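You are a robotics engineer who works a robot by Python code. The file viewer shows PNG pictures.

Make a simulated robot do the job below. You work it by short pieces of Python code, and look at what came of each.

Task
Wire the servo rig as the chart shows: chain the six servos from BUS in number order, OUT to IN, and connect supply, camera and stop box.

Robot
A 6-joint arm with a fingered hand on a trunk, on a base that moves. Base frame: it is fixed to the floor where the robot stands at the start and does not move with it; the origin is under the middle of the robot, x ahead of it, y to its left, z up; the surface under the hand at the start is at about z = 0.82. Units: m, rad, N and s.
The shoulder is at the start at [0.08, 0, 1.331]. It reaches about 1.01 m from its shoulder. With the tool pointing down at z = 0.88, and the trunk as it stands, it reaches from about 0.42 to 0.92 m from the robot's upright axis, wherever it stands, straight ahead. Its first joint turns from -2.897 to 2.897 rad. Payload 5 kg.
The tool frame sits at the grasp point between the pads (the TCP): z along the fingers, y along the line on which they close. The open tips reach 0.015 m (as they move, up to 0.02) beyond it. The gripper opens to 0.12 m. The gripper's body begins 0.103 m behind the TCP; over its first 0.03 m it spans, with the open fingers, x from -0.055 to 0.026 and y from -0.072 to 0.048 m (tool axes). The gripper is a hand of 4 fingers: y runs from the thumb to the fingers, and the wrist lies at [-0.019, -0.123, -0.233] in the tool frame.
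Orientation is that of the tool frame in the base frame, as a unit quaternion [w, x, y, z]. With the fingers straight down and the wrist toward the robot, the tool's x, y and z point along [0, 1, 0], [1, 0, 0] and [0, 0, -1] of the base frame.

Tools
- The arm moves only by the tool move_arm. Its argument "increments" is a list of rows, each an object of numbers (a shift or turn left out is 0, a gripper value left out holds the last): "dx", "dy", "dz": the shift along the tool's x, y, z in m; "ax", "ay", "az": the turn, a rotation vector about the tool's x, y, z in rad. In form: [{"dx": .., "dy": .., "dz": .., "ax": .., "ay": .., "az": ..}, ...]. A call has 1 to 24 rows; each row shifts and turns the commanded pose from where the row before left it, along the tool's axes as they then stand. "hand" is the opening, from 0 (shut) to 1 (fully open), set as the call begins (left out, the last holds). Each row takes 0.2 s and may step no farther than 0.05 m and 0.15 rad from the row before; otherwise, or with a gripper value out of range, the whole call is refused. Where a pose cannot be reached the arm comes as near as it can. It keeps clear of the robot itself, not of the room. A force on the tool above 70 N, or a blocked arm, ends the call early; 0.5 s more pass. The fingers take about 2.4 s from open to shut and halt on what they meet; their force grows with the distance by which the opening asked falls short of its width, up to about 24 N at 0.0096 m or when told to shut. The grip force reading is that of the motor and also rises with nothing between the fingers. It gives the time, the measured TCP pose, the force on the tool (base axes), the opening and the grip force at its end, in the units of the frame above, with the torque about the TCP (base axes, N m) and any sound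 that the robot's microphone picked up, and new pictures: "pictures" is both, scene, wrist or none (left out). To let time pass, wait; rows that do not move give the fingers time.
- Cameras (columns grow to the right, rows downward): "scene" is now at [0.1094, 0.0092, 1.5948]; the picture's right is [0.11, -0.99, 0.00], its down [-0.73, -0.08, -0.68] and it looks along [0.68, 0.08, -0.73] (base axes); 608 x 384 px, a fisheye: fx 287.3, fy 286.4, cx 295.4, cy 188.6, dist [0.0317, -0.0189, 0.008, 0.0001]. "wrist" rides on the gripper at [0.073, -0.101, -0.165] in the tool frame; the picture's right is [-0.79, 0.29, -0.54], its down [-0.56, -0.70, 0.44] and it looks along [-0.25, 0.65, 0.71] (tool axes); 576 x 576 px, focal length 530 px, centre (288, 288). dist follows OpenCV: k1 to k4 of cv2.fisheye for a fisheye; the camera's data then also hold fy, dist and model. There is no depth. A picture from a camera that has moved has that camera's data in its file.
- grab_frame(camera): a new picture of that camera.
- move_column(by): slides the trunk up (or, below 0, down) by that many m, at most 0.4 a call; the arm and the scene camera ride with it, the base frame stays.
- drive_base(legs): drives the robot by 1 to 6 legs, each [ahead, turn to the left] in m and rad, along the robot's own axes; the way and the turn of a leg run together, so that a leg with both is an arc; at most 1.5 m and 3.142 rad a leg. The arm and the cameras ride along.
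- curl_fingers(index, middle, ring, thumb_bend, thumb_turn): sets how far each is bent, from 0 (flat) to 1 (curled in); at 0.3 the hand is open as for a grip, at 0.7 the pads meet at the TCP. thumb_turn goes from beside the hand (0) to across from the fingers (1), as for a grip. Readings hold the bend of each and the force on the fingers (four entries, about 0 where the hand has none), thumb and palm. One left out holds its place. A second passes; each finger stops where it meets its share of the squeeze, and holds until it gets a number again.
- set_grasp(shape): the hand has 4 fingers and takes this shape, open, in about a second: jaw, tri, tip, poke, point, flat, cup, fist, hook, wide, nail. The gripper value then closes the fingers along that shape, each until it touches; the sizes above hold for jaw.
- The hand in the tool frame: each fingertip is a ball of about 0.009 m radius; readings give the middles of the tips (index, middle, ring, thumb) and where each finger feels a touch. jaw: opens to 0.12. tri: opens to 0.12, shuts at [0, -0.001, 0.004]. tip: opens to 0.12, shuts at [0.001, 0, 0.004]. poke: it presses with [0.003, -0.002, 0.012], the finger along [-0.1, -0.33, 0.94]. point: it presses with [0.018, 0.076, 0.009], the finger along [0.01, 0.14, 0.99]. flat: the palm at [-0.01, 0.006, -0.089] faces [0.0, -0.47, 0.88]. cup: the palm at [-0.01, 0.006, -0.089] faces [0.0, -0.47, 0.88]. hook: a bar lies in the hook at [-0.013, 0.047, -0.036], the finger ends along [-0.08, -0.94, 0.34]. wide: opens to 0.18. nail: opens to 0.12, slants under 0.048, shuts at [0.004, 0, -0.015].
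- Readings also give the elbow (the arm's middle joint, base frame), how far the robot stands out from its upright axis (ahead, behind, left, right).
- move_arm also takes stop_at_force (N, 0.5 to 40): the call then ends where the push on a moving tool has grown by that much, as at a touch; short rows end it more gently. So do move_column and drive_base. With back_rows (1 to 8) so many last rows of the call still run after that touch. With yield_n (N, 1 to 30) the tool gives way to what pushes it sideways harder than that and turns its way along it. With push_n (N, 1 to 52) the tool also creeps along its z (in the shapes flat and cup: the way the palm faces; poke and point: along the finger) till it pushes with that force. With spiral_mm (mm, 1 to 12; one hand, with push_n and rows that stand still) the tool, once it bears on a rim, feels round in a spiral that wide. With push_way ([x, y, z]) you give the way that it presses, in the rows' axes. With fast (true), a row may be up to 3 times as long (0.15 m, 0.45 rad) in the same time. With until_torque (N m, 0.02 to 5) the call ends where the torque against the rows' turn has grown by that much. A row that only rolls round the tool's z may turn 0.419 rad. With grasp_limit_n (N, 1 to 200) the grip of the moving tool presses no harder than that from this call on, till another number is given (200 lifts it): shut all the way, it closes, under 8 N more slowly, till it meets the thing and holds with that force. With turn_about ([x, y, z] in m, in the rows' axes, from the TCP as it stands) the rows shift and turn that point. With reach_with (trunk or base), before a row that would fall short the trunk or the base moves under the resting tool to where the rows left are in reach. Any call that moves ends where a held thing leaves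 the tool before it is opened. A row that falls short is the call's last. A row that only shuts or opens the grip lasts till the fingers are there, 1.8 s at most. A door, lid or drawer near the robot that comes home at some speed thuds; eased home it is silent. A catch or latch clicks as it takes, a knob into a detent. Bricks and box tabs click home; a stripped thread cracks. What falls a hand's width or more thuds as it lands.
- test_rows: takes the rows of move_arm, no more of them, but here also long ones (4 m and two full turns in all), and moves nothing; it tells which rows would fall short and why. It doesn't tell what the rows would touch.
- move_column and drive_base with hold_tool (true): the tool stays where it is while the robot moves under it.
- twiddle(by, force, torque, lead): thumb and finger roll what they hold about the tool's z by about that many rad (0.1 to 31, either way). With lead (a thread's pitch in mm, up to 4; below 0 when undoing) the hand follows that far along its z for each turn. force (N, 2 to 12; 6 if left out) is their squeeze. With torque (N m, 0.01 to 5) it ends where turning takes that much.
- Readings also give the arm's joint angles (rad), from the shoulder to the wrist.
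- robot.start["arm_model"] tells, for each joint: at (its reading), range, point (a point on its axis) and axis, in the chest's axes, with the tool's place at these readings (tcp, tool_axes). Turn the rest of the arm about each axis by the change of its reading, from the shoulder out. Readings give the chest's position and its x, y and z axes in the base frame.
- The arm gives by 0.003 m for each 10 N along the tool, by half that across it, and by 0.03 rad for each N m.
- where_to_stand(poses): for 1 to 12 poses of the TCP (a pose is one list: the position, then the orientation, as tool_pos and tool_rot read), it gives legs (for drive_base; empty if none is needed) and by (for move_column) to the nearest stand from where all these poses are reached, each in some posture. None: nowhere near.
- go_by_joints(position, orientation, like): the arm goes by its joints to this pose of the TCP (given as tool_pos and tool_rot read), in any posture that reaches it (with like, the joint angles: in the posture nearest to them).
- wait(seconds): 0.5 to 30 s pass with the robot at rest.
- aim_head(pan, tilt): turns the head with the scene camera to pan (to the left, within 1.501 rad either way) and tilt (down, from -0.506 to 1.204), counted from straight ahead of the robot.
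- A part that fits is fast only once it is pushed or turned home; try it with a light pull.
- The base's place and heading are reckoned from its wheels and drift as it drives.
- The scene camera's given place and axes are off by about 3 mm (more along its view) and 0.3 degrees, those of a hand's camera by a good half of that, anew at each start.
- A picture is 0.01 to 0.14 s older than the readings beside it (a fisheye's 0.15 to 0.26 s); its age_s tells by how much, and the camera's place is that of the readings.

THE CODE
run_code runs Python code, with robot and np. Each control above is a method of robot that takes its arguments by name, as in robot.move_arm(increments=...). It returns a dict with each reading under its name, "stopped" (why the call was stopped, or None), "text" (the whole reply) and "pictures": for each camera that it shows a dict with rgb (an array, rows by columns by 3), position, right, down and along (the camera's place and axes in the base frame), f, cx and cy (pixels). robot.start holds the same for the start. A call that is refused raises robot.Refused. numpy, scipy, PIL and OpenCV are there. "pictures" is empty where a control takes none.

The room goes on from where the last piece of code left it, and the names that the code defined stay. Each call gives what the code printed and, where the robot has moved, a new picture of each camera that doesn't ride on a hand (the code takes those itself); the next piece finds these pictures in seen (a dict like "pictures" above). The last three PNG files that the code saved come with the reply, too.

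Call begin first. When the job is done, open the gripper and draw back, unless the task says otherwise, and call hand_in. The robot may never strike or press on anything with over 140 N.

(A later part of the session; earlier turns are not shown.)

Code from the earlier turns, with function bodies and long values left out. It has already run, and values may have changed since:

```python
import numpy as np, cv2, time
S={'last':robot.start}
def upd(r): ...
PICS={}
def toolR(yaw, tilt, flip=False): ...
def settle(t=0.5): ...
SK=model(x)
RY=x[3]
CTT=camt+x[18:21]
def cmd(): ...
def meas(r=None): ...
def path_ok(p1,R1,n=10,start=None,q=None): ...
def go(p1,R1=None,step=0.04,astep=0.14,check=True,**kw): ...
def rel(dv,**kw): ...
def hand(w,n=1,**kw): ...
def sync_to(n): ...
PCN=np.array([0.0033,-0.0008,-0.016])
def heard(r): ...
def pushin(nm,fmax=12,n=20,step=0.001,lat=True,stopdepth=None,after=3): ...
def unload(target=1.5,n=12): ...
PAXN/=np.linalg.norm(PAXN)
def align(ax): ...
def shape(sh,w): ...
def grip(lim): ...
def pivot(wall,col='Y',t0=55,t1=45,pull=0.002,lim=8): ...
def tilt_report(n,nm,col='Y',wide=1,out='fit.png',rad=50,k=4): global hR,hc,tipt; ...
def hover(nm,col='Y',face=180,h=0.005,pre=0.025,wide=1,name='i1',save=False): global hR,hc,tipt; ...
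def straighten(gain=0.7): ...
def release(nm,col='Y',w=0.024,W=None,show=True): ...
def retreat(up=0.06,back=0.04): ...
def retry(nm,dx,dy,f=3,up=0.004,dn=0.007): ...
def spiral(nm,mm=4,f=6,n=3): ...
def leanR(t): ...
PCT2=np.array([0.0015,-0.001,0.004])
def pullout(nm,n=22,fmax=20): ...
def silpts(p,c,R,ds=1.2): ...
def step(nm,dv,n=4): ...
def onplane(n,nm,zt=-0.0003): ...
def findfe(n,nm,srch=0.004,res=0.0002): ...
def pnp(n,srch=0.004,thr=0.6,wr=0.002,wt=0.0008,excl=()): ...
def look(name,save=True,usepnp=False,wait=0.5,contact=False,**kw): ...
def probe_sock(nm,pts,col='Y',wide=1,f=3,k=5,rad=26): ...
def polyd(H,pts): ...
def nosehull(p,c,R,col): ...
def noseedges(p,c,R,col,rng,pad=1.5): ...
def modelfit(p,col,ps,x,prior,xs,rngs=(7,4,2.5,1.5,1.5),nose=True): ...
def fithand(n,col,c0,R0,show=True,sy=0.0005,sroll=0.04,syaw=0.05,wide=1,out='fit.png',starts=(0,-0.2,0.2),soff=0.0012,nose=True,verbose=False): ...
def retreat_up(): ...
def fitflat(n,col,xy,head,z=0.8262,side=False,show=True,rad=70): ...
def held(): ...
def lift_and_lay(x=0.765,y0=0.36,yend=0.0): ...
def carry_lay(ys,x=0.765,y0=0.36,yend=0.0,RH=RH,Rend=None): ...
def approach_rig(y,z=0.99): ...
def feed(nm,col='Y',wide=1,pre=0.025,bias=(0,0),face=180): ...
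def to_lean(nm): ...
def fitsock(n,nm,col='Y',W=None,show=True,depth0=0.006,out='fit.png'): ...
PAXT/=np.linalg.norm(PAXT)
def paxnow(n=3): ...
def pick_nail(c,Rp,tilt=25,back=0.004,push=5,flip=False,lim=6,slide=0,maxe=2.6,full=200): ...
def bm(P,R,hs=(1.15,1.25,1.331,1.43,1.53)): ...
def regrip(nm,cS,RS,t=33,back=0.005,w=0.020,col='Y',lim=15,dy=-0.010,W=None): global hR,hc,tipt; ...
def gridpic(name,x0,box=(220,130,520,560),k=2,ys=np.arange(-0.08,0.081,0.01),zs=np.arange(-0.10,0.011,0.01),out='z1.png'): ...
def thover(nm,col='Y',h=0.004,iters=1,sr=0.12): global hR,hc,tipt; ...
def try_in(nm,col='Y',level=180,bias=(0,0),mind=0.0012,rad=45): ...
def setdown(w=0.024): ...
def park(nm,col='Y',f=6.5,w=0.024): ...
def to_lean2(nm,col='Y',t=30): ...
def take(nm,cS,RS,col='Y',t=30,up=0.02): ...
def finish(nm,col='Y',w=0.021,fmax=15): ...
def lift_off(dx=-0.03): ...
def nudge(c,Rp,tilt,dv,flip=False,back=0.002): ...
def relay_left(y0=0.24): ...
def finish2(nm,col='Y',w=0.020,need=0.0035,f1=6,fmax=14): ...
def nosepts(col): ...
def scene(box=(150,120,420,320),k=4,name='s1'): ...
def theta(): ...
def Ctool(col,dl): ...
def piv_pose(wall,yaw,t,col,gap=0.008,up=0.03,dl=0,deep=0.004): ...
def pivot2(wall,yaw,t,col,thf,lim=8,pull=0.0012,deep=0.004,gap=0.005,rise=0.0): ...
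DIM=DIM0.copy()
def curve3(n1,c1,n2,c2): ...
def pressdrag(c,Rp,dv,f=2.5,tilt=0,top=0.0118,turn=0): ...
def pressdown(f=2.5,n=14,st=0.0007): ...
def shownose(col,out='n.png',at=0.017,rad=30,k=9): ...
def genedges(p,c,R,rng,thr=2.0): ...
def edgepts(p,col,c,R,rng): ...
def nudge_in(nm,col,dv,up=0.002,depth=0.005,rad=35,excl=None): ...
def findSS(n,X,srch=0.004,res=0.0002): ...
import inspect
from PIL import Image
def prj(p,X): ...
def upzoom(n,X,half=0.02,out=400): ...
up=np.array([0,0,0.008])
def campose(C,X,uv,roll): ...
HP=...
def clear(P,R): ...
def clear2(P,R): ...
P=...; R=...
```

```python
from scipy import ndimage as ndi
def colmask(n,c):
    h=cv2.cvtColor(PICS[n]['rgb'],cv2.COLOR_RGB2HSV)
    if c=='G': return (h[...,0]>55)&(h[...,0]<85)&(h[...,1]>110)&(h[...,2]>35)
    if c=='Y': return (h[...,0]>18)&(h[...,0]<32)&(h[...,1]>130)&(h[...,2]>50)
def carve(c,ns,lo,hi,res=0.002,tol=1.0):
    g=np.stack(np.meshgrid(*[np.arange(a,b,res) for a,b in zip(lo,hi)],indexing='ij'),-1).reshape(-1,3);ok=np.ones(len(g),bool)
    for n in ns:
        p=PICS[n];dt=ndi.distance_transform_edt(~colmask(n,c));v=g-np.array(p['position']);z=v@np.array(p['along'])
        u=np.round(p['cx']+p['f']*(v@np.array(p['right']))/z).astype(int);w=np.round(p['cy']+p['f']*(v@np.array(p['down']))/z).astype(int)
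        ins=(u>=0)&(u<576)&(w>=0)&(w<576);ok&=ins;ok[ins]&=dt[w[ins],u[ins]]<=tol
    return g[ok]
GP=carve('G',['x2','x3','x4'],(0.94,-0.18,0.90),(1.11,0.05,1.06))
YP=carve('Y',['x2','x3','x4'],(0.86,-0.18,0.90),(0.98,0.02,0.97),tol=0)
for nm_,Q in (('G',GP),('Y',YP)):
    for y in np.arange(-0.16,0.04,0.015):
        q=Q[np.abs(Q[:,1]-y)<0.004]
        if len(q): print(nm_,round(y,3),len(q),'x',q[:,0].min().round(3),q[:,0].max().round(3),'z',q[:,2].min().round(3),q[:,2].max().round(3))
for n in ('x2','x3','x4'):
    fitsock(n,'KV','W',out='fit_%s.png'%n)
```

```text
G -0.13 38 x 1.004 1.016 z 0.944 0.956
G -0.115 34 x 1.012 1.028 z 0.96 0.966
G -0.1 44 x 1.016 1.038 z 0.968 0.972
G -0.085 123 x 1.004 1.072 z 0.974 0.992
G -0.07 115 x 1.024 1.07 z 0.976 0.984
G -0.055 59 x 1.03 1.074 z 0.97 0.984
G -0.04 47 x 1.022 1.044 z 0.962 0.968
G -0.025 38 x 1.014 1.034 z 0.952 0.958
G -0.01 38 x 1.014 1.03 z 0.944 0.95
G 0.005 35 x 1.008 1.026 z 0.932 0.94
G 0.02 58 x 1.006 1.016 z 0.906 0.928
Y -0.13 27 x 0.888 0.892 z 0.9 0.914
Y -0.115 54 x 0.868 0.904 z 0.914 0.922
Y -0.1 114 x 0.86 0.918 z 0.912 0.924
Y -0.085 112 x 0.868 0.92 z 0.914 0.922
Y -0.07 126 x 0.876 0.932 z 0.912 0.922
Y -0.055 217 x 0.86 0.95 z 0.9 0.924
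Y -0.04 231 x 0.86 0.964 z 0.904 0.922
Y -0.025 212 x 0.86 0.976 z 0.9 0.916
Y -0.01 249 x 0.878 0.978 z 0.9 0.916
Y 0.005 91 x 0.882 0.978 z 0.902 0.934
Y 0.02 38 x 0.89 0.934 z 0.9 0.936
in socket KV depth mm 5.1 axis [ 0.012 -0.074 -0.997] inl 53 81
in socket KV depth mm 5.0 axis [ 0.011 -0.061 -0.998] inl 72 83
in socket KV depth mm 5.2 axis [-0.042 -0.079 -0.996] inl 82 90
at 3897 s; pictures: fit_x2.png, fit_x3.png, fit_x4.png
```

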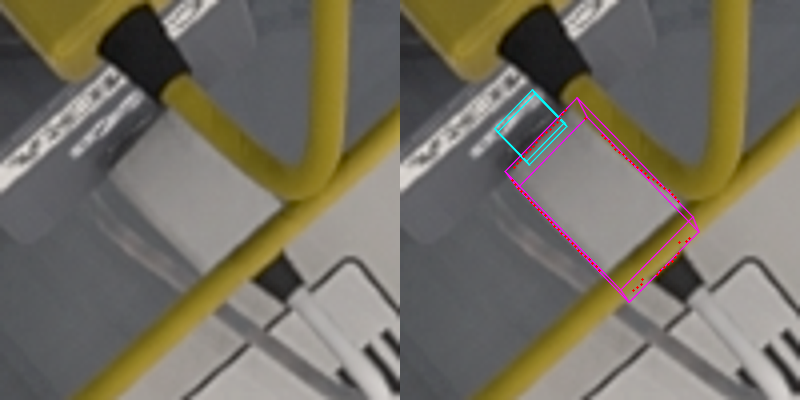

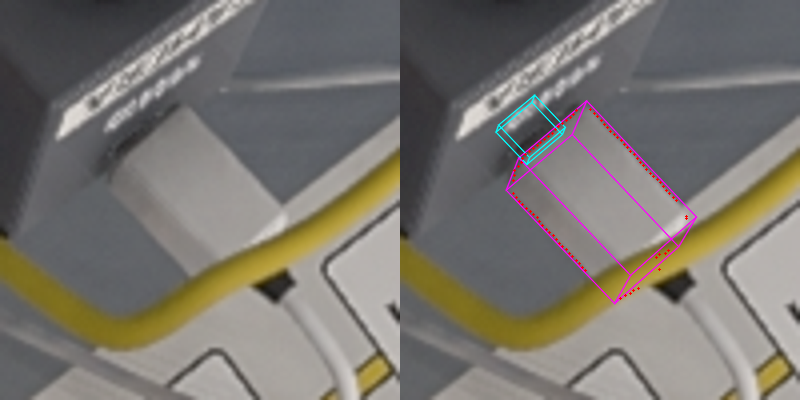

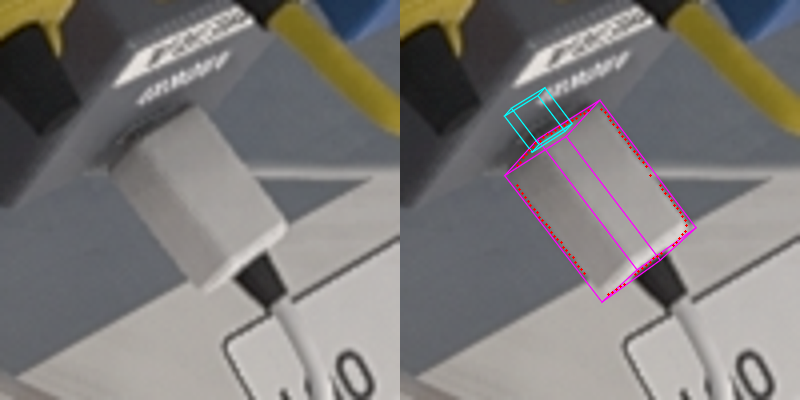

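```python
r=hand(0.025,3);print(r['fingertips'])
P_,R_=meas()
ft=np.array(r['fingertips'] if not isinstance(r['fingertips'],dict) else list(r['fingertips'].values()))
print(ft)
R=toolR(RY,np.radians(40),True)@align(PAXN);S['pc']=PCN
G=SK['KV']+[-0.0005,0.001,DIM[0]+0.0075]
P=G-R@PCN
HQ=np.array([[x,y,z] for x in (-0.055,-0.03,0.0,0.026) for y in (-0.07,-0.03,0.01,0.048) for z in (-0.103,-0.13,-0.155)]+[[x,y,z] for x in (-0.045,-0.02) for y in (0.02,0.05) for z in (-0.04,-0.07,-0.09)]+[CTT])
q=P+HQ@R.T
from scipy.spatial import cKDTree as KD
for nm_,Q in (('G',GP),('Y',YP)):
    dd=KD(Q).query(q)[0];i=np.argsort(dd)[:3];print(nm_,dd[i].round(3),HQ[i],q[i].round(3))
print(RY,path_ok(P-0.10*R[:,2],R)[:2])
```

```text
[[0.0037, 0.0221, -0.0144], [-0.0128, -0.0043, -0.0553], [-0.0337, -0.0091, -0.065], [0.002, -0.0229, -0.0163]]
[[ 0.0037  0.0221 -0.0144]
 [-0.0128 -0.0043 -0.0553]
 [-0.0337 -0.0091 -0.065 ]
 [ 0.002  -0.0229 -0.0163]]
G [0.005 0.013 0.015] [[-0.045  0.05  -0.04 ]
 [-0.045  0.02  -0.07 ]
 [-0.02   0.05  -0.04 ]] [[ 1.03  -0.017  0.946]
 [ 1.009 -0.047  0.966]
 [ 1.011 -0.014  0.93 ]]
Y [0.03  0.032 0.035] [[ 0.026 -0.03  -0.103]
 [ 0.026  0.01  -0.103]
 [ 0.026  0.048 -0.103]] [[ 0.931 -0.091  0.942]
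 [ 0.933 -0.051  0.945]
 [ 0.935 -0.013  0.948]]
-0.04696233514211109 (True, np.float64(0.17659060042456343))
at 3898 s; pictures: scene
```

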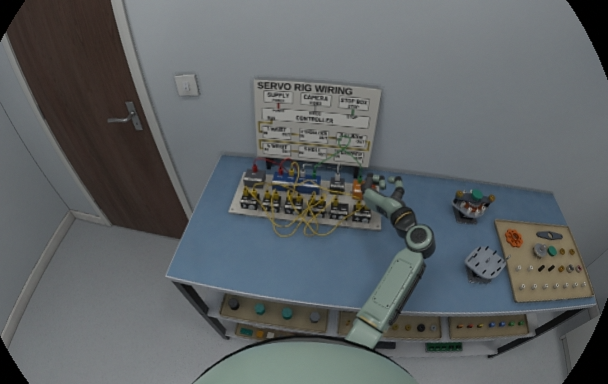

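```python
R=toolR(RY,np.radians(43),True)@align(PAXN)
P=G-R@PCN
rel([-0.03,0.02,0.04],step=0.02)
r=go(P-0.14*R[:,2]+[0,0,0.02],R,step=0.02,astep=0.08)
r=go(P-0.06*R[:,2],R,step=0.008,stop_at_force=3);print(r['stopped'])
look('k1',usepnp=True)
print(np.round((PICS['k1']['tool'][0]-cmd()[0])*1e3,1))
fitsock('k1','KV','W',out='z1.png')
scene(box=(270,130,410,250),k=6)
```

```text
None
[1.7 0.2 0.3]
in socket KV depth mm 4.9 axis [ 0.007 -0.057 -0.998] inl 91 135
at 3907 s; pictures: scene, k1.png, z1.png, s1.png
```

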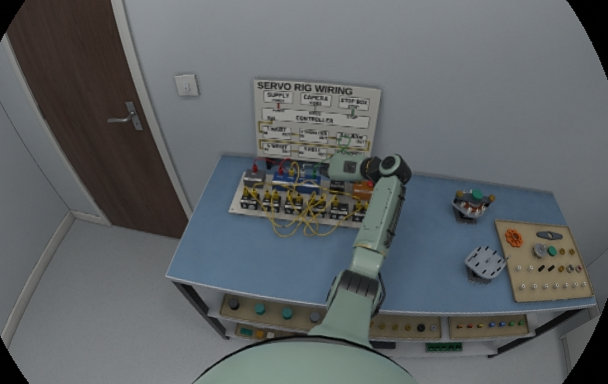

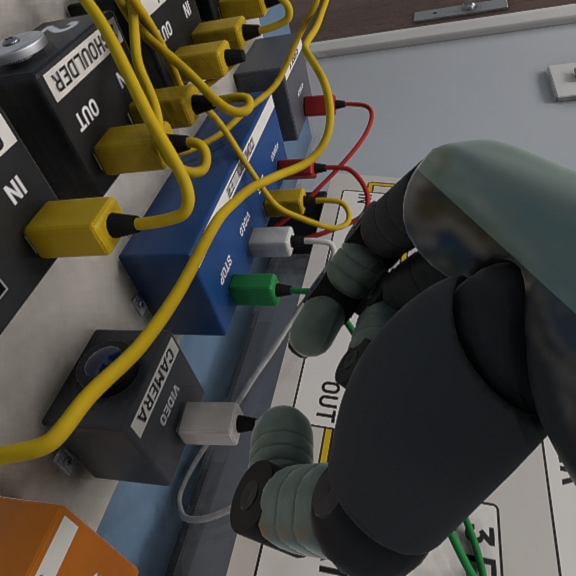

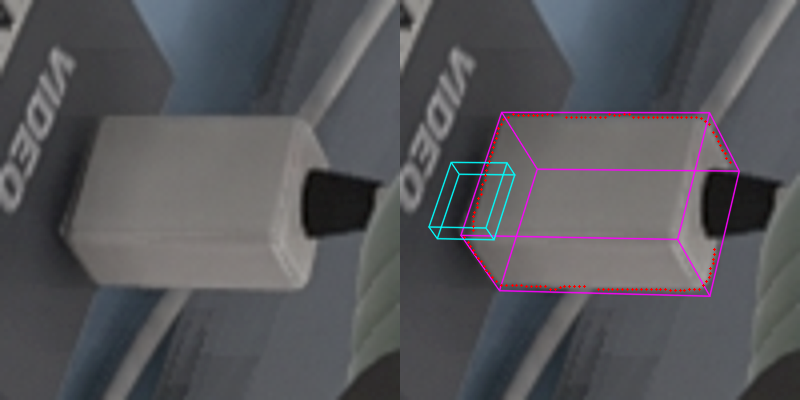

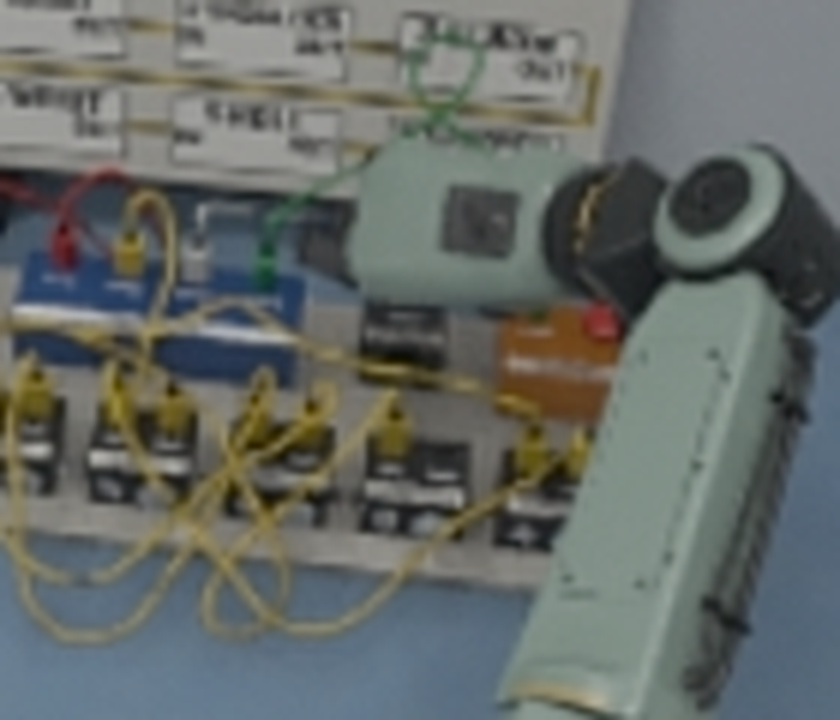

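```python
sync_to('k1')
G=SK['KV']+[-0.0005,0.001,DIM[0]+0.007];P=G-R@PCN
r=go(P-0.022*R[:,2],R,step=0.005,stop_at_force=2.5);print(r['stopped'])
look('k2',usepnp=True,save=False);print(np.round((PICS['k2']['tool'][0]-cmd()[0])*1e3,1));sync_to('k2')
if not r['stopped']:
    r=go(P,R,step=0.003,stop_at_force=2.5);print(r['stopped'],r.get('touch'))
    look('k3',usepnp=True);print(np.round((PICS['k3']['tool'][0]-cmd()[0])*1e3,1))
    cS,RS,dep=fitsock('k3','KV','W',out='z1.png')
    print(settle()['mean force'])
    Pt,Rt=PICS['k3']['tool'];print('pinch rel socket',np.round((Pt+Rt@PCN-SK['KV'])*1e3,1),'plug centre',np.round((cS-SK['KV'])*1e3,1))
scene(box=(270,130,410,250),k=6)
```

```text
None
[-0.6  0.7  0.8]
None None
[-0.2  0.   0.3]
in socket KV depth mm 5.0 axis [-0.077 -0.061 -0.995] inl 72 103
[-0.46, 0.25, 1.57]
pinch rel socket [-0.5  1.1 19.8] plug centre [ 1.1  0.9 14.5]
at 3912 s; pictures: scene, k3.png, z1.png, s1.png
```

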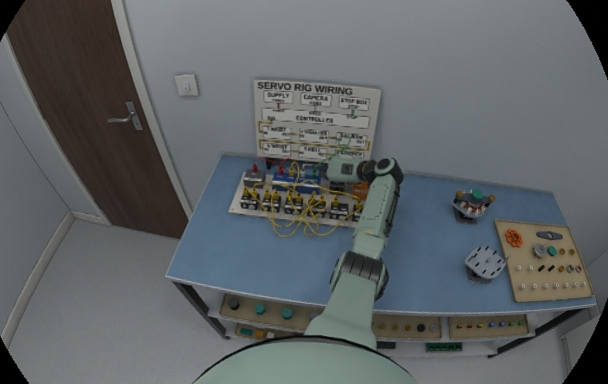

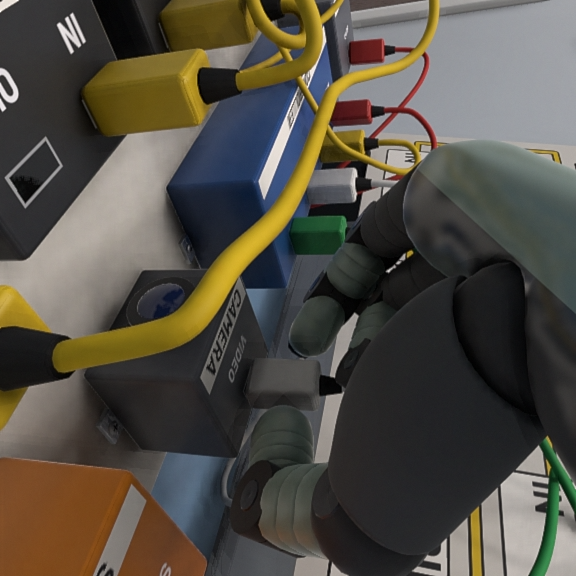

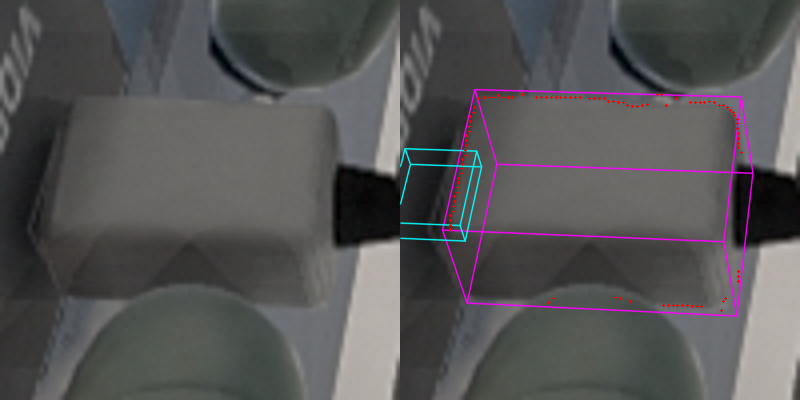

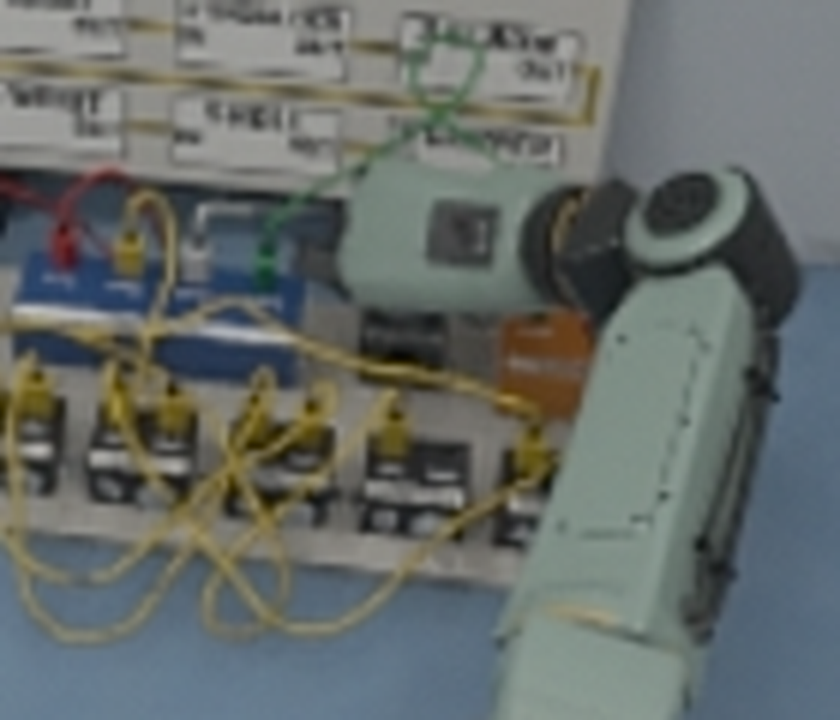

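```python
for n in ('x2','x3','x4','k1','k2','k3'): print(n,PICS[n]['r'].get('mean force'),PICS[n]['r'].get('torque'),PICS[n]['r'].get('touch'))
print(PICS['k3']['r']['text'])
print(np.round(PICS['k3']['position'],3))
```

```text
x2 [-0.22, -0.42, -0.44] None None
x3 [0.05, 0.41, 0.03] None None
x4 [-0.12, 0.19, 0.21] None None
k1 [0.21, -0.08, -0.34] None None
k2 [-0.19, -0.27, -0.01] None None
k3 [-0.32, -0.11, 2.28] None None
time: 3911.6
tool_pos: [1.0207, -0.0604, 0.8822]
tool_rot: [0.368, 0.041, 0.928, 0.032]
contact_force: [-0.8, 0.0, 2.5]
mean force: [-0.32, -0.11, 2.28]
moment: [0.02, 0.02, -0.05]
gripper_width: 0.0246
gripper_force: 0.0
shape: nail
bend: [0.72, 0.93, 0.95, 0.48, 1.0]
finger forces: [0.0, 0.0, 0.0, 0.0, 0.0, 0.0]
fingertips: [[0.0037, 0.0221, -0.0144], [-0.011, -0.0036, -0.0557], [-0.0337, -0.0091, -0.065], [0.002, -0.0229, -0.0163]]
joint angles: [0.293, 0.742, 0.0, 0.929, 0.937, -1.248, -2.162]
elbow: [0.539, -0.0887, 1.0572]
trunk travel left (down, up): [-0.611, 0.229]
robot x, y, heading: [0.1746, 0.0013, -0.008]
stands out: [0.868, 0.296, 0.338, 0.338]
chest position: [0.1697, -0.0007, 1.3309]
chest axes: [[1.0, -0.0051, 0.0001], [0.0051, 1.0, 0.0], [-0.0001, 0.0, 1.0]]
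head pan, tilt: [0.115, 0.82]
[ 0.847 -0.161  0.944]
at 3912 s; pictures: none, as the robot has not moved
```

```python
for k in range(3):
    r=settle(1.0);print(r['mean force'],r['moment'],r['finger forces'])
r=upd(robot.move_arm(increments=[{}]*7,hand=0,grasp_limit_n=15));print(r['mean force'],r['moment'],r['finger forces'],r['gripper_width'],heard(r),r['fingertips'],r.get('touch'))
look('k4',usepnp=True,save=False,contact=True)
c4,R4,dep=fitsock('k4','KV','W',out='z1.png')
```

```text
[-0.11, -0.07, 1.61] [0.02, 0.02, -0.01] [0.0, 0.1, 0.0, 0.1, 0.0, 0.0]
[-0.39, -0.23, 1.76] [0.01, 0.02, 0.02] [0.1, 0.1, 0.1, 0.1, 0.1, 0.0]
[-0.05, -0.48, 1.46] [0.01, 0.0, -0.01] [0.0, 0.0, 0.1, 0.1, 0.0, 0.1]
[-0.28, 0.25, 1.16] [0.01, 0.03, 0.01] [13.2, 0.0, 0.0, 0.1, 13.0, 0.0] 0.0094 [] [[0.0048, 0.0119, -0.0139], [-0.0113, -0.0027, -0.0689], [-0.0332, -0.0062, -0.0781], [0.0031, -0.0167, -0.017]] [[0.0026, 0.0055, -0.0131], None, None, [0.0036, -0.0102, -0.0139]]
in socket KV depth mm 3.2 axis [-0.023  0.019 -1.   ] inl 43 55
at 3918 s; pictures: scene, z1.png
```

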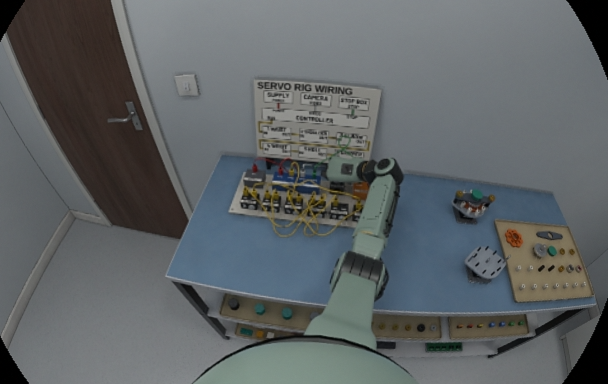

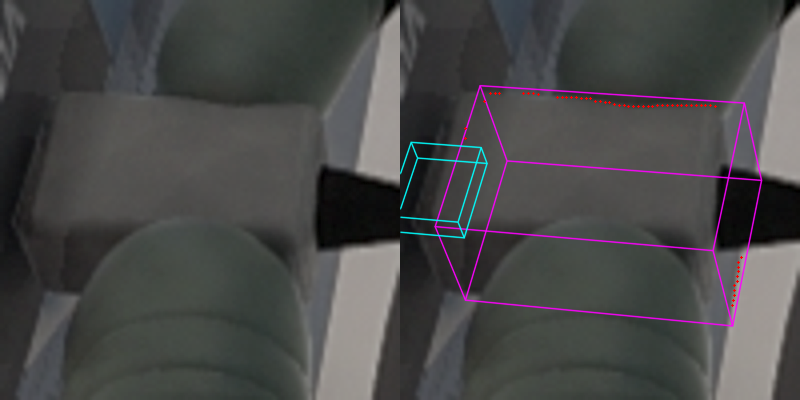

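```python
Pm,Rm=meas();tipt=Rm.T@(SK['KV']+[0,0,-0.0065]-Pm)
ok=pushin('KV',fmax=12,n=10,step=0.001,after=2)
look('k5',usepnp=True,save=False,contact=True)
Image.fromarray(np.hstack([upzoom(n,SK['KV']+up*1.5,0.025,500) for n in ('k3','k4','k5')])).save('z1.png')
```

```text
-6.7:(0.1 0.4 2.3) | -6.9:(0.3 0.3 3.8) | -6.9:(0.6 0.4 4.5) | -9.3:(0.4 0.4 5.7) | -9.7:(0.5 0.5 7.8) | -9.9:(0.2 0.5 9.0) | -10.4:(0.6 0.2 10.2) | -10.5:(0.2 0.2 10.6) | -11.4:(0.1 0.3 12.4)
ff [15.2, 0.1, 0.0, 0.0, 14.9, 0.0] stopped None snap False
at 3927 s; pictures: scene, z1.png
```

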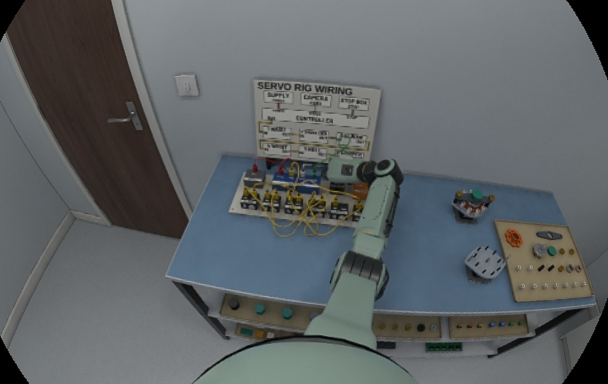

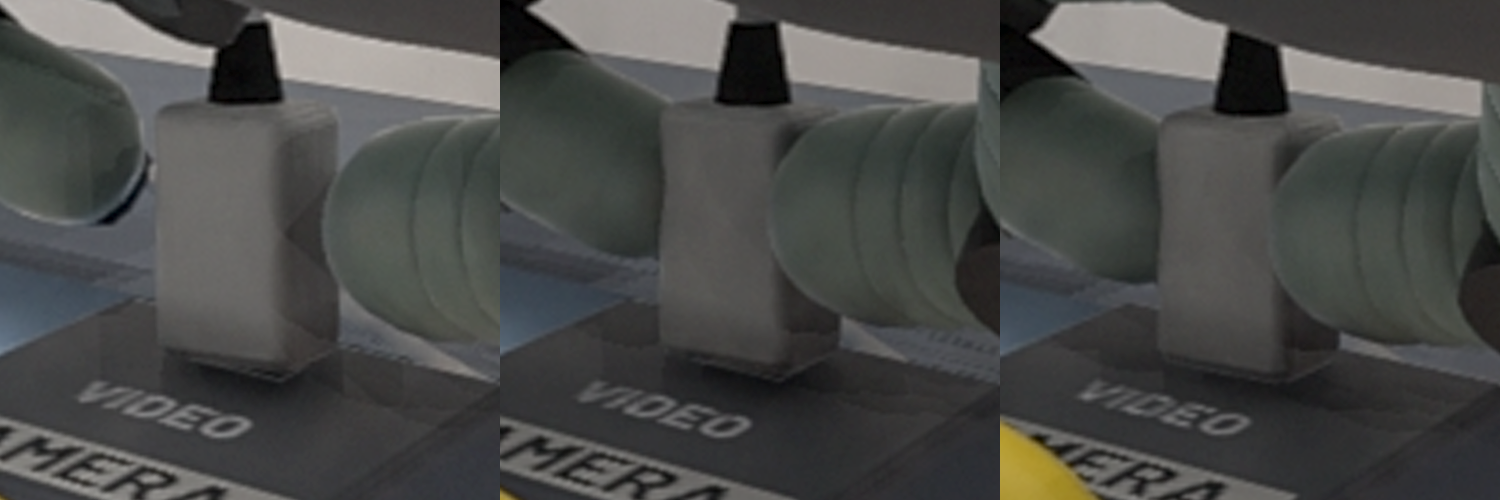

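```python
ns=['k5']
for j,dz in enumerate((0.003,0.003,0.002)):
    r=step('KV',[0,0,dz]);n='m%d'%j;look(n,usepnp=True,save=False,contact=True);ns.append(n)
Image.fromarray(np.hstack([upzoom(n,SK['KV']+up*1.5,0.025,500)[:,80:420] for n in ['k3']+ns])).save('z1.png')
```

```text
[ -1.5   0.2 -11.1] [0.04, 0.58, 7.89] []
[-3.1 -0.9 -8.4] [0.53, 0.45, 3.65] []
[-3.1 -1.  -8.1] [0.41, -0.32, 1.49] []
at 3932 s; pictures: scene, z1.png
```

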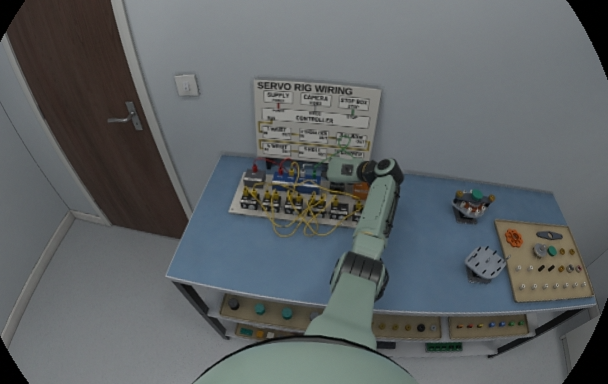

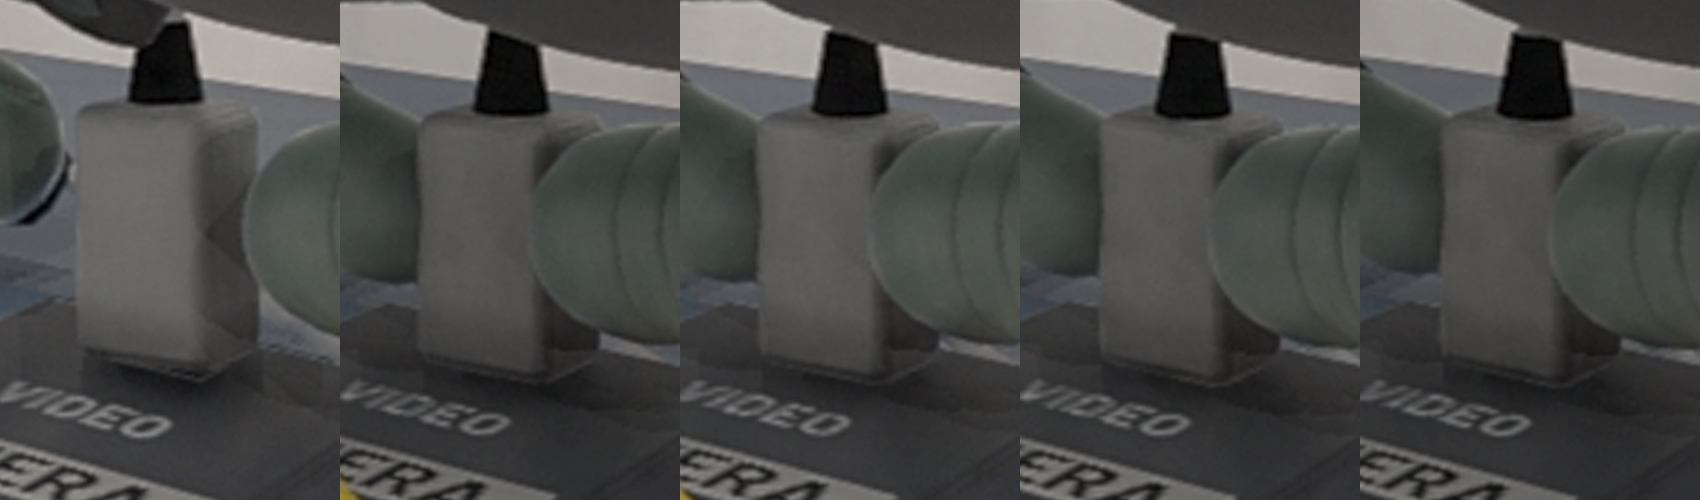

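```python
ok=pushin('KV',fmax=13,n=10,step=0.0012,after=2)
look('m3',usepnp=True,save=False,contact=True)
for j,dz in enumerate((0.003,0.003)):
    r=step('KV',[0,0,dz])
print(unload(2.0))
look('m4',usepnp=True,save=False,contact=True)
Image.fromarray(np.hstack([upzoom(n,SK['KV']+up*1.5,0.025,500)[:,80:420] for n in ['k3','m2','m3','m4']])).save('z1.png')
```

```text
-8.2:(0.2 -0.1 2.6) | -8.3:(0.8 0.4 4.4) | -8.4:(1.1 0.3 5.7) | -8.5:(0.3 0.3 7.2) | -8.8:(0.4 0.3 8.8) | -9.0:(0.4 0.4 10.1) | -9.9:(0.3 0.3 11.9) | -10.2:(0.0 0.6 13.0)
ff [16.7, 0.0, 0.0, 0.0, 15.8, 0.1] stopped None snap False
[ -0.6  -0.3 -10.1] [0.28, 0.53, 9.18] []
[-0.6 -0.3 -9.7] [-1.53, -0.27, 4.39] []
[0.2  0.43 1.08]
at 3944 s; pictures: scene, z1.png
```

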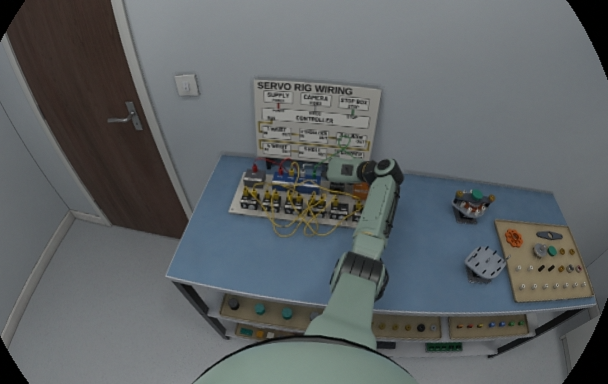

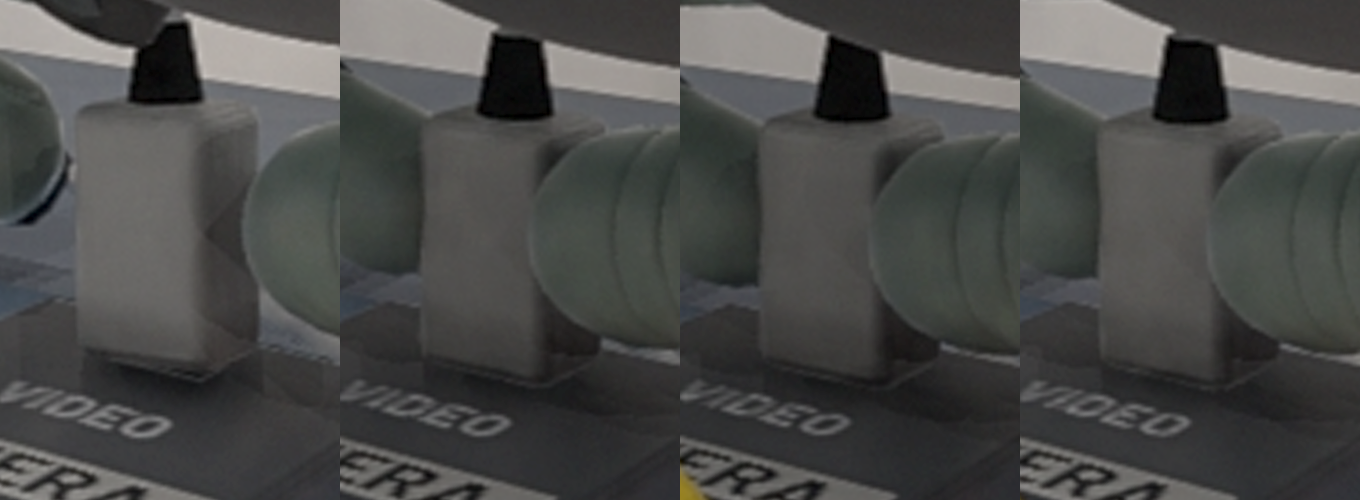

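```python
r=hand(0.026,5);print(r['mean force'],r['finger forces'],heard(r))
look('m5',usepnp=True,save=False)
Pt,Rt=PICS['m5']['tool'];print('pinch rel socket',np.round((Pt+Rt@PCN-SK['KV'])*1e3,1),np.round((Pt-cmd()[0])*1e3,1))
fitsock('m5','KV','W',out='z2.png')
Image.fromarray(np.hstack([upzoom(n,SK['KV']+up*1.5,0.025,500)[:,80:420] for n in ['k3','m4','m5']])).save('z1.png')
```

```text
[-0.89, -0.54, 1.5] [0.0, 0.8, 0.1, 0.0, 0.0, 0.0] []
pinch rel socket [-1.8  0.3 18.5] [-1.2 -0.6  0.7]
in socket KV depth mm 3.8 axis [ 0.008 -0.044 -0.999] inl 33 40
at 3946 s; pictures: scene, z2.png, z1.png
```

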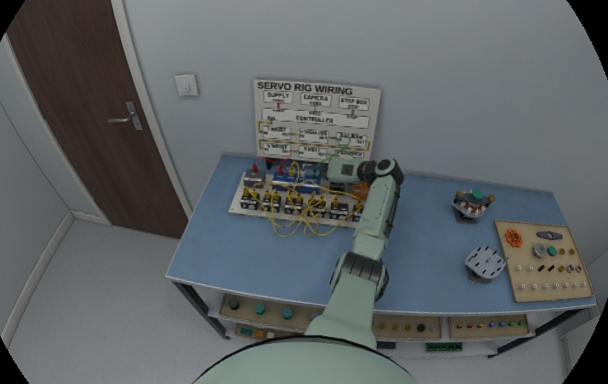

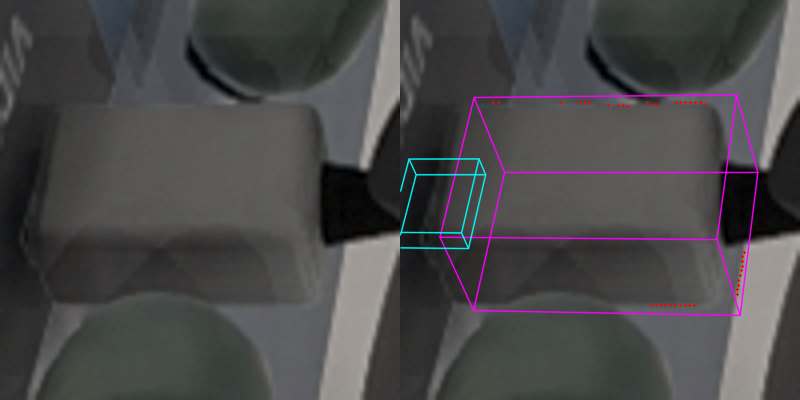

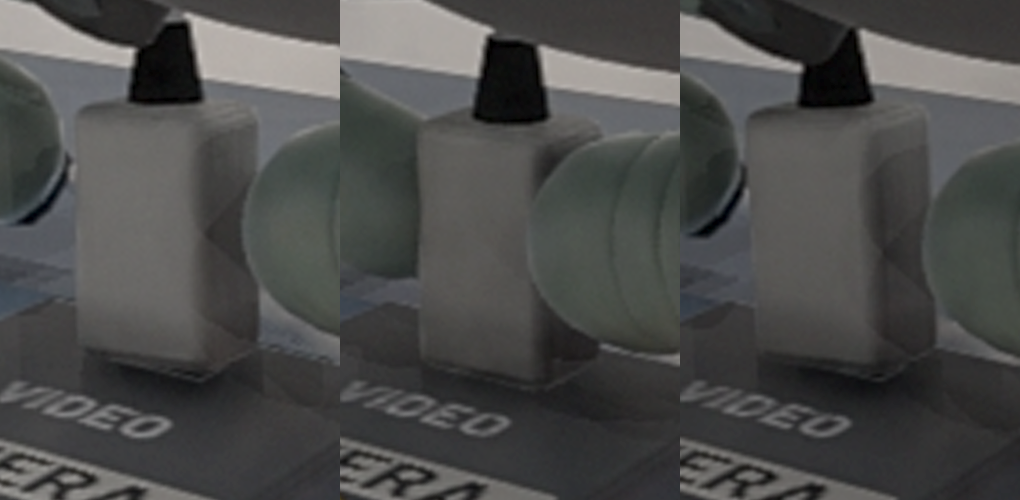

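```python
print(r['bend'],r['fingertips'],r.get('touch'))
r=upd(robot.move_arm(increments=[{}]*7,hand=0,grasp_limit_n=15));print(r['mean force'],r['finger forces'],r['gripper_width'],heard(r),r['bend'],r['fingertips'])
ok=pushin('KV',fmax=12,n=10,step=0.0012,after=2)
for j,dz in enumerate((0.003,0.002)):
    r=step('KV',[0,0,dz])
look('m6',usepnp=True,save=False,contact=True)
print(r['bend'],r['fingertips'])
Image.fromarray(np.hstack([upzoom(n,SK['KV']+up*1.5,0.025,500)[:,80:420] for n in ['m4','m5','m6']])).save('z1.png')
```

```text
[0.72, 0.92, 0.95, 0.48, 1.0] [[0.0041, 0.0221, -0.015], [-0.0118, -0.0041, -0.0544], [-0.0333, -0.0079, -0.0648], [0.0029, -0.0233, -0.0167]] [None, [-0.0077, 0.0042, -0.027], None, None]
[-0.18, 0.74, 2.44] [12.7, 0.0, 0.0, 0.0, 11.6, 0.0] 0.0099 [] [0.74, 1.0, 1.0, 0.48, 1.0] [[0.005, 0.0129, -0.0136], [-0.0126, -0.0028, -0.0687], [-0.0327, -0.0051, -0.0781], [0.0025, -0.017, -0.017]]
-9.0:(0.8 1.6 4.3) | -9.3:(0.5 1.5 5.8) | -9.8:(-0.2 0.5 7.4) | -10.2:(-1.3 0.6 8.7) | -10.9:(-1.5 0.6 9.7) | -11.9:(-0.2 0.9 11.3) | -12.2:(-0.1 -0.6 11.8) | -12.7:(-1.4 -1.1 13.1)
ff [14.3, 0.0, 0.0, 0.1, 15.5, 0.1] stopped None snap False
[ -1.1  -0.9 -12.5] [-1.53, -1.71, 9.29] []
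[ -0.9  -1.1 -12.1] [-1.22, -1.12, 6.82] []
[0.74, 1.0, 1.0, 0.48, 1.0] [[0.005, 0.0129, -0.0136], [-0.0126, -0.0028, -0.0687], [-0.0327, -0.0051, -0.0781], [0.0029, -0.0171, -0.0181]]
at 3959 s; pictures: scene, z1.png
```

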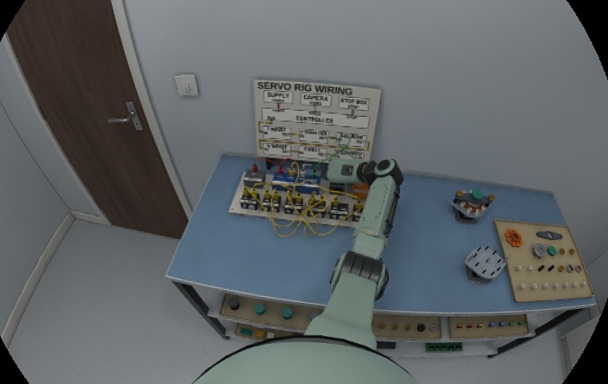

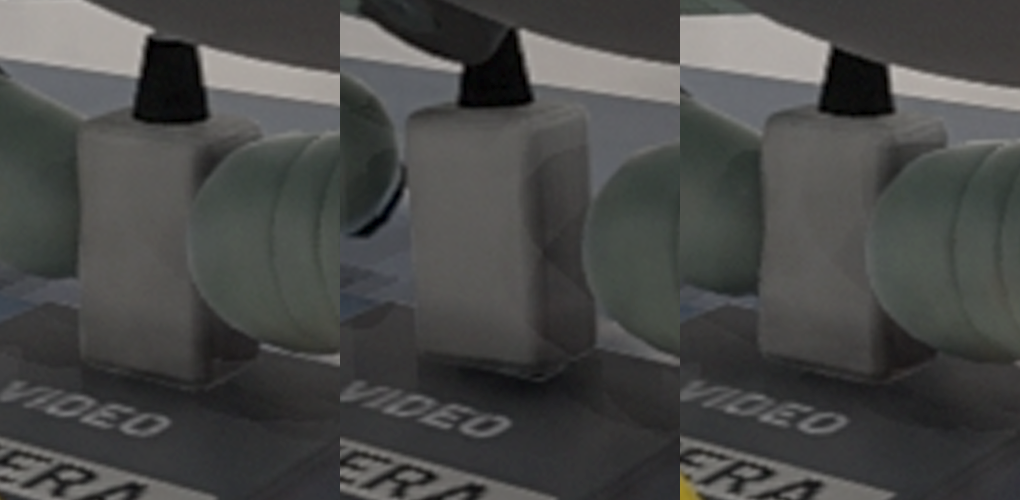

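```python
for dv in ([-0.001,-0.0006,0],[-0.001,-0.0004,-0.001],[-0.0005,0,-0.001]):
    r=step('KV',dv)
look('m7',usepnp=True,save=False,contact=True)
r=step('KV',[0,0,0.002]);r=step('KV',[0,0,0.002])
look('m8',usepnp=True,save=False,contact=True)
for n in ('m2','m4','m6','m7','m8'):
    Pt,Rt=PICS[n]['tool'];print(n,'pinch rel socket',np.round((Pt+Rt@PCN-SK['KV'])*1e3,1),PICS[n]['r']['mean force'])
Image.fromarray(np.hstack([upzoom(n,SK['KV']+up*1.5,0.025,500)[:,80:420] for n in ['m4','m6','m7','m8']])).save('z1.png')
```

```text
[ -0.9  -1.9 -11.6] [0.02, -0.97, 6.4] []
[ -1.4  -1.9 -11.5] [1.28, 0.66, 7.55] []
[ -1.6  -1.9 -11.7] [2.07, 1.01, 9.1] []
[ -4.4  -3.2 -12. ] [2.55, 1.22, 4.97] []
[ -4.7  -3.  -11.7] [2.68, -0.06, 3.36] []
m2 pinch rel socket [-0.9  0.7 17.9] [0.09, 0.02, 1.31]
m4 pinch rel socket [-1.2  0.7 17.4] [-0.12, 0.38, 1.19]
m6 pinch rel socket [-0.8  0.7 15.4] [-1.17, -1.32, 6.5]
m7 pinch rel socket [-2.3  0.1 15.4] [2.52, 1.15, 8.81]
m8 pinch rel socket [-2.5  0.5 15.9] [2.7, -0.75, 2.72]
at 3965 s; pictures: scene, z1.png
```

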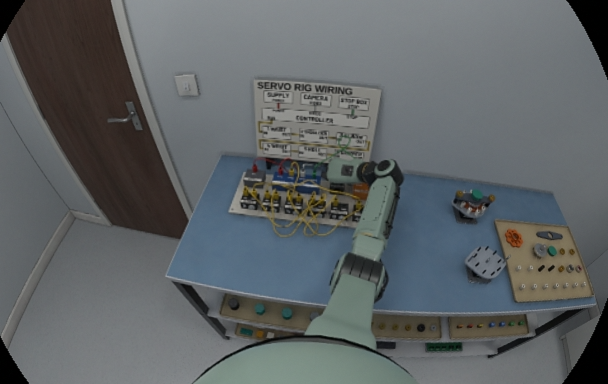

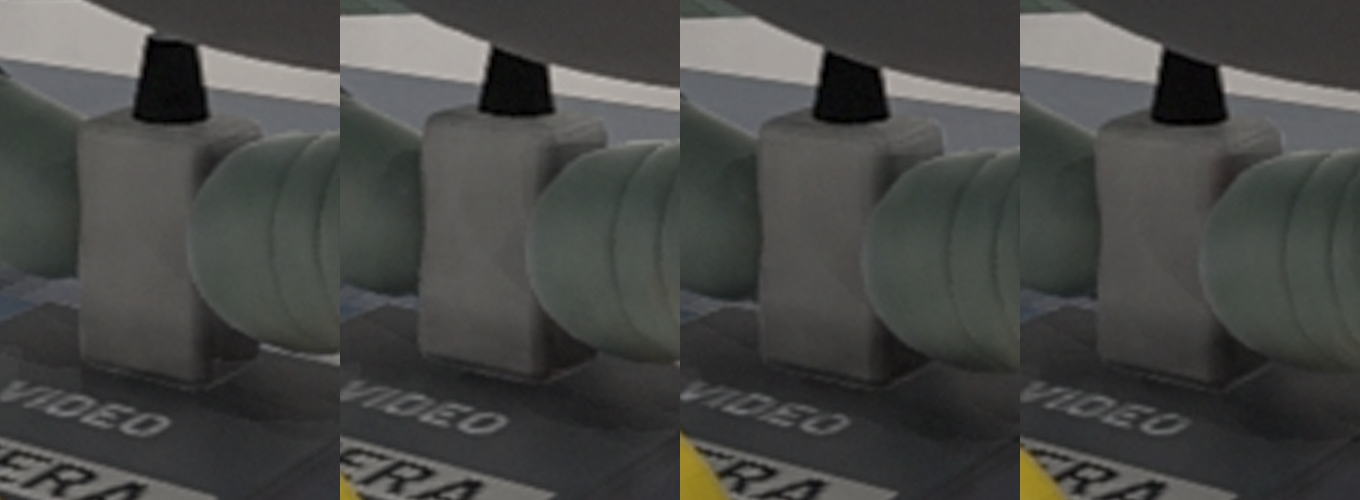

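```python
r=step('KV',[0.0011,0,0]);r=step('KV',[0.0002,0,0.0005])
look('m9',usepnp=True,save=False,contact=True)
p0,R0=cmd()
r=hand(0.021,3);print(r['mean force'],r['finger forces'],heard(r),r.get('touch'))
look('n0',usepnp=True,save=False,wait=0)
r=rel(np.array([-0.018,0,0.008]),step=0.003,stop_at_force=3);print(r['stopped'],heard(r))
look('n1',usepnp=True,save=False);print(PICS['n1']['r']['mean force'])
r=rel(-0.04*R0[:,2],step=0.006,stop_at_force=3);print(r['stopped'],heard(r))
look('n2',usepnp=True,save=False)
fitsock('n2','KV','W',out='z2.png')
Image.fromarray(np.hstack([upzoom(n,SK['KV']+up*1.5,0.025,500)[:,80:420] for n in ['m9','n0','n1','n2','k1']])).save('z1.png')
```

```text
[ -4.7  -3.  -11.7] [2.56, -0.19, 3.31] []
[ -4.5  -3.  -11.6] [1.31, -0.78, 2.79] []
[-0.11, -0.7, 1.42] [0.0, 1.8, 0.1, 0.0, 0.0, 0.0] [] [None, [-0.0116, 0.001, -0.0266], None, None]
None []
[-0.04, -0.09, -0.17]
None []
in socket KV depth mm 5.4 axis [-0.039  0.022 -0.999] inl 56 90
at 3975 s; pictures: scene, z2.png, z1.png
```

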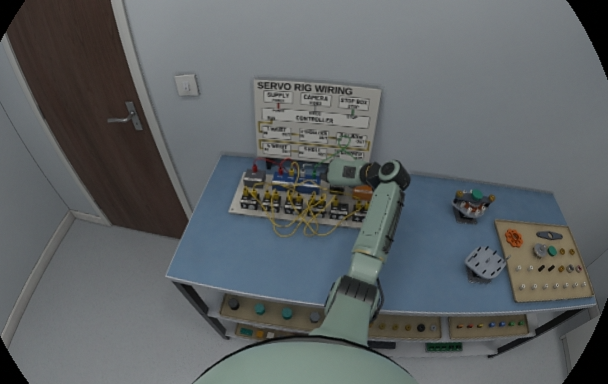

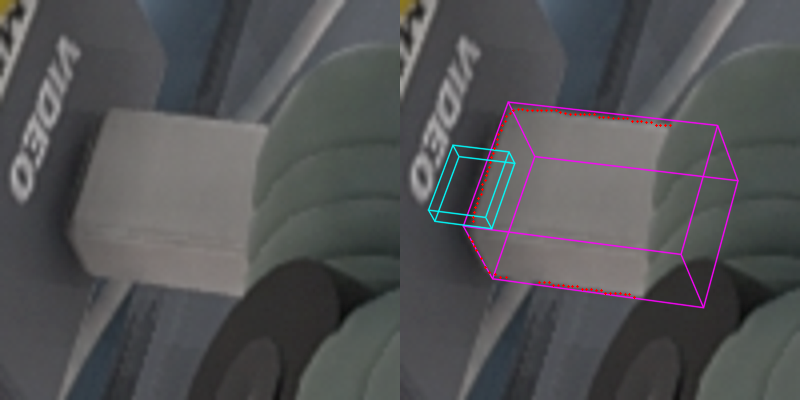

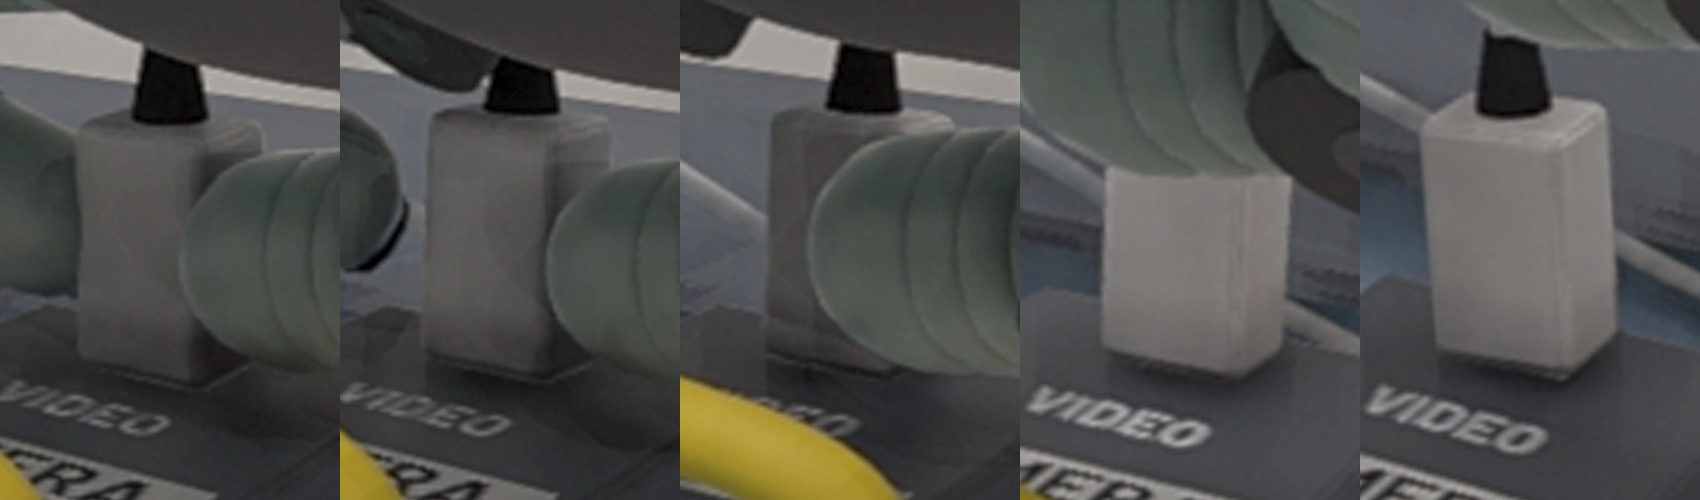

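```python
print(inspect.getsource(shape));print(PCT2,PAXT)
r=rel(-0.06*R0[:,2]+[0,0,0.015],step=0.012,stop_at_force=4)
shape('tip');r=hand(0.025,8);print(r['fingertips'],r['gripper_width'],r['bend'])
S['pc']=PCT2
R=toolR(RY,np.radians(42),True)@align(PAXT)
G=SK['KV']+[0,0,DIM[0]+0.0065];P=G-R@PCT2
r=go(P-0.05*R[:,2],R,step=0.01,stop_at_force=3);print(r['stopped'])
look('n3',usepnp=True);print(np.round((PICS['n3']['tool'][0]-cmd()[0])*1e3,1),PICS['n3']['r']['mean force'])
fitsock('n3','KV','W',out='z1.png')
```

```text
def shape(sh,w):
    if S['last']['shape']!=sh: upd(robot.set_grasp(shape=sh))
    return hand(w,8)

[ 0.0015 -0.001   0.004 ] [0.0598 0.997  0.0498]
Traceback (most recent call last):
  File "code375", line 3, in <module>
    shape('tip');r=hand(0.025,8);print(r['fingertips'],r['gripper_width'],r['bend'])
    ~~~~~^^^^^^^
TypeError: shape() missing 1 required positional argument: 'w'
at 3978 s; pictures: scene
```

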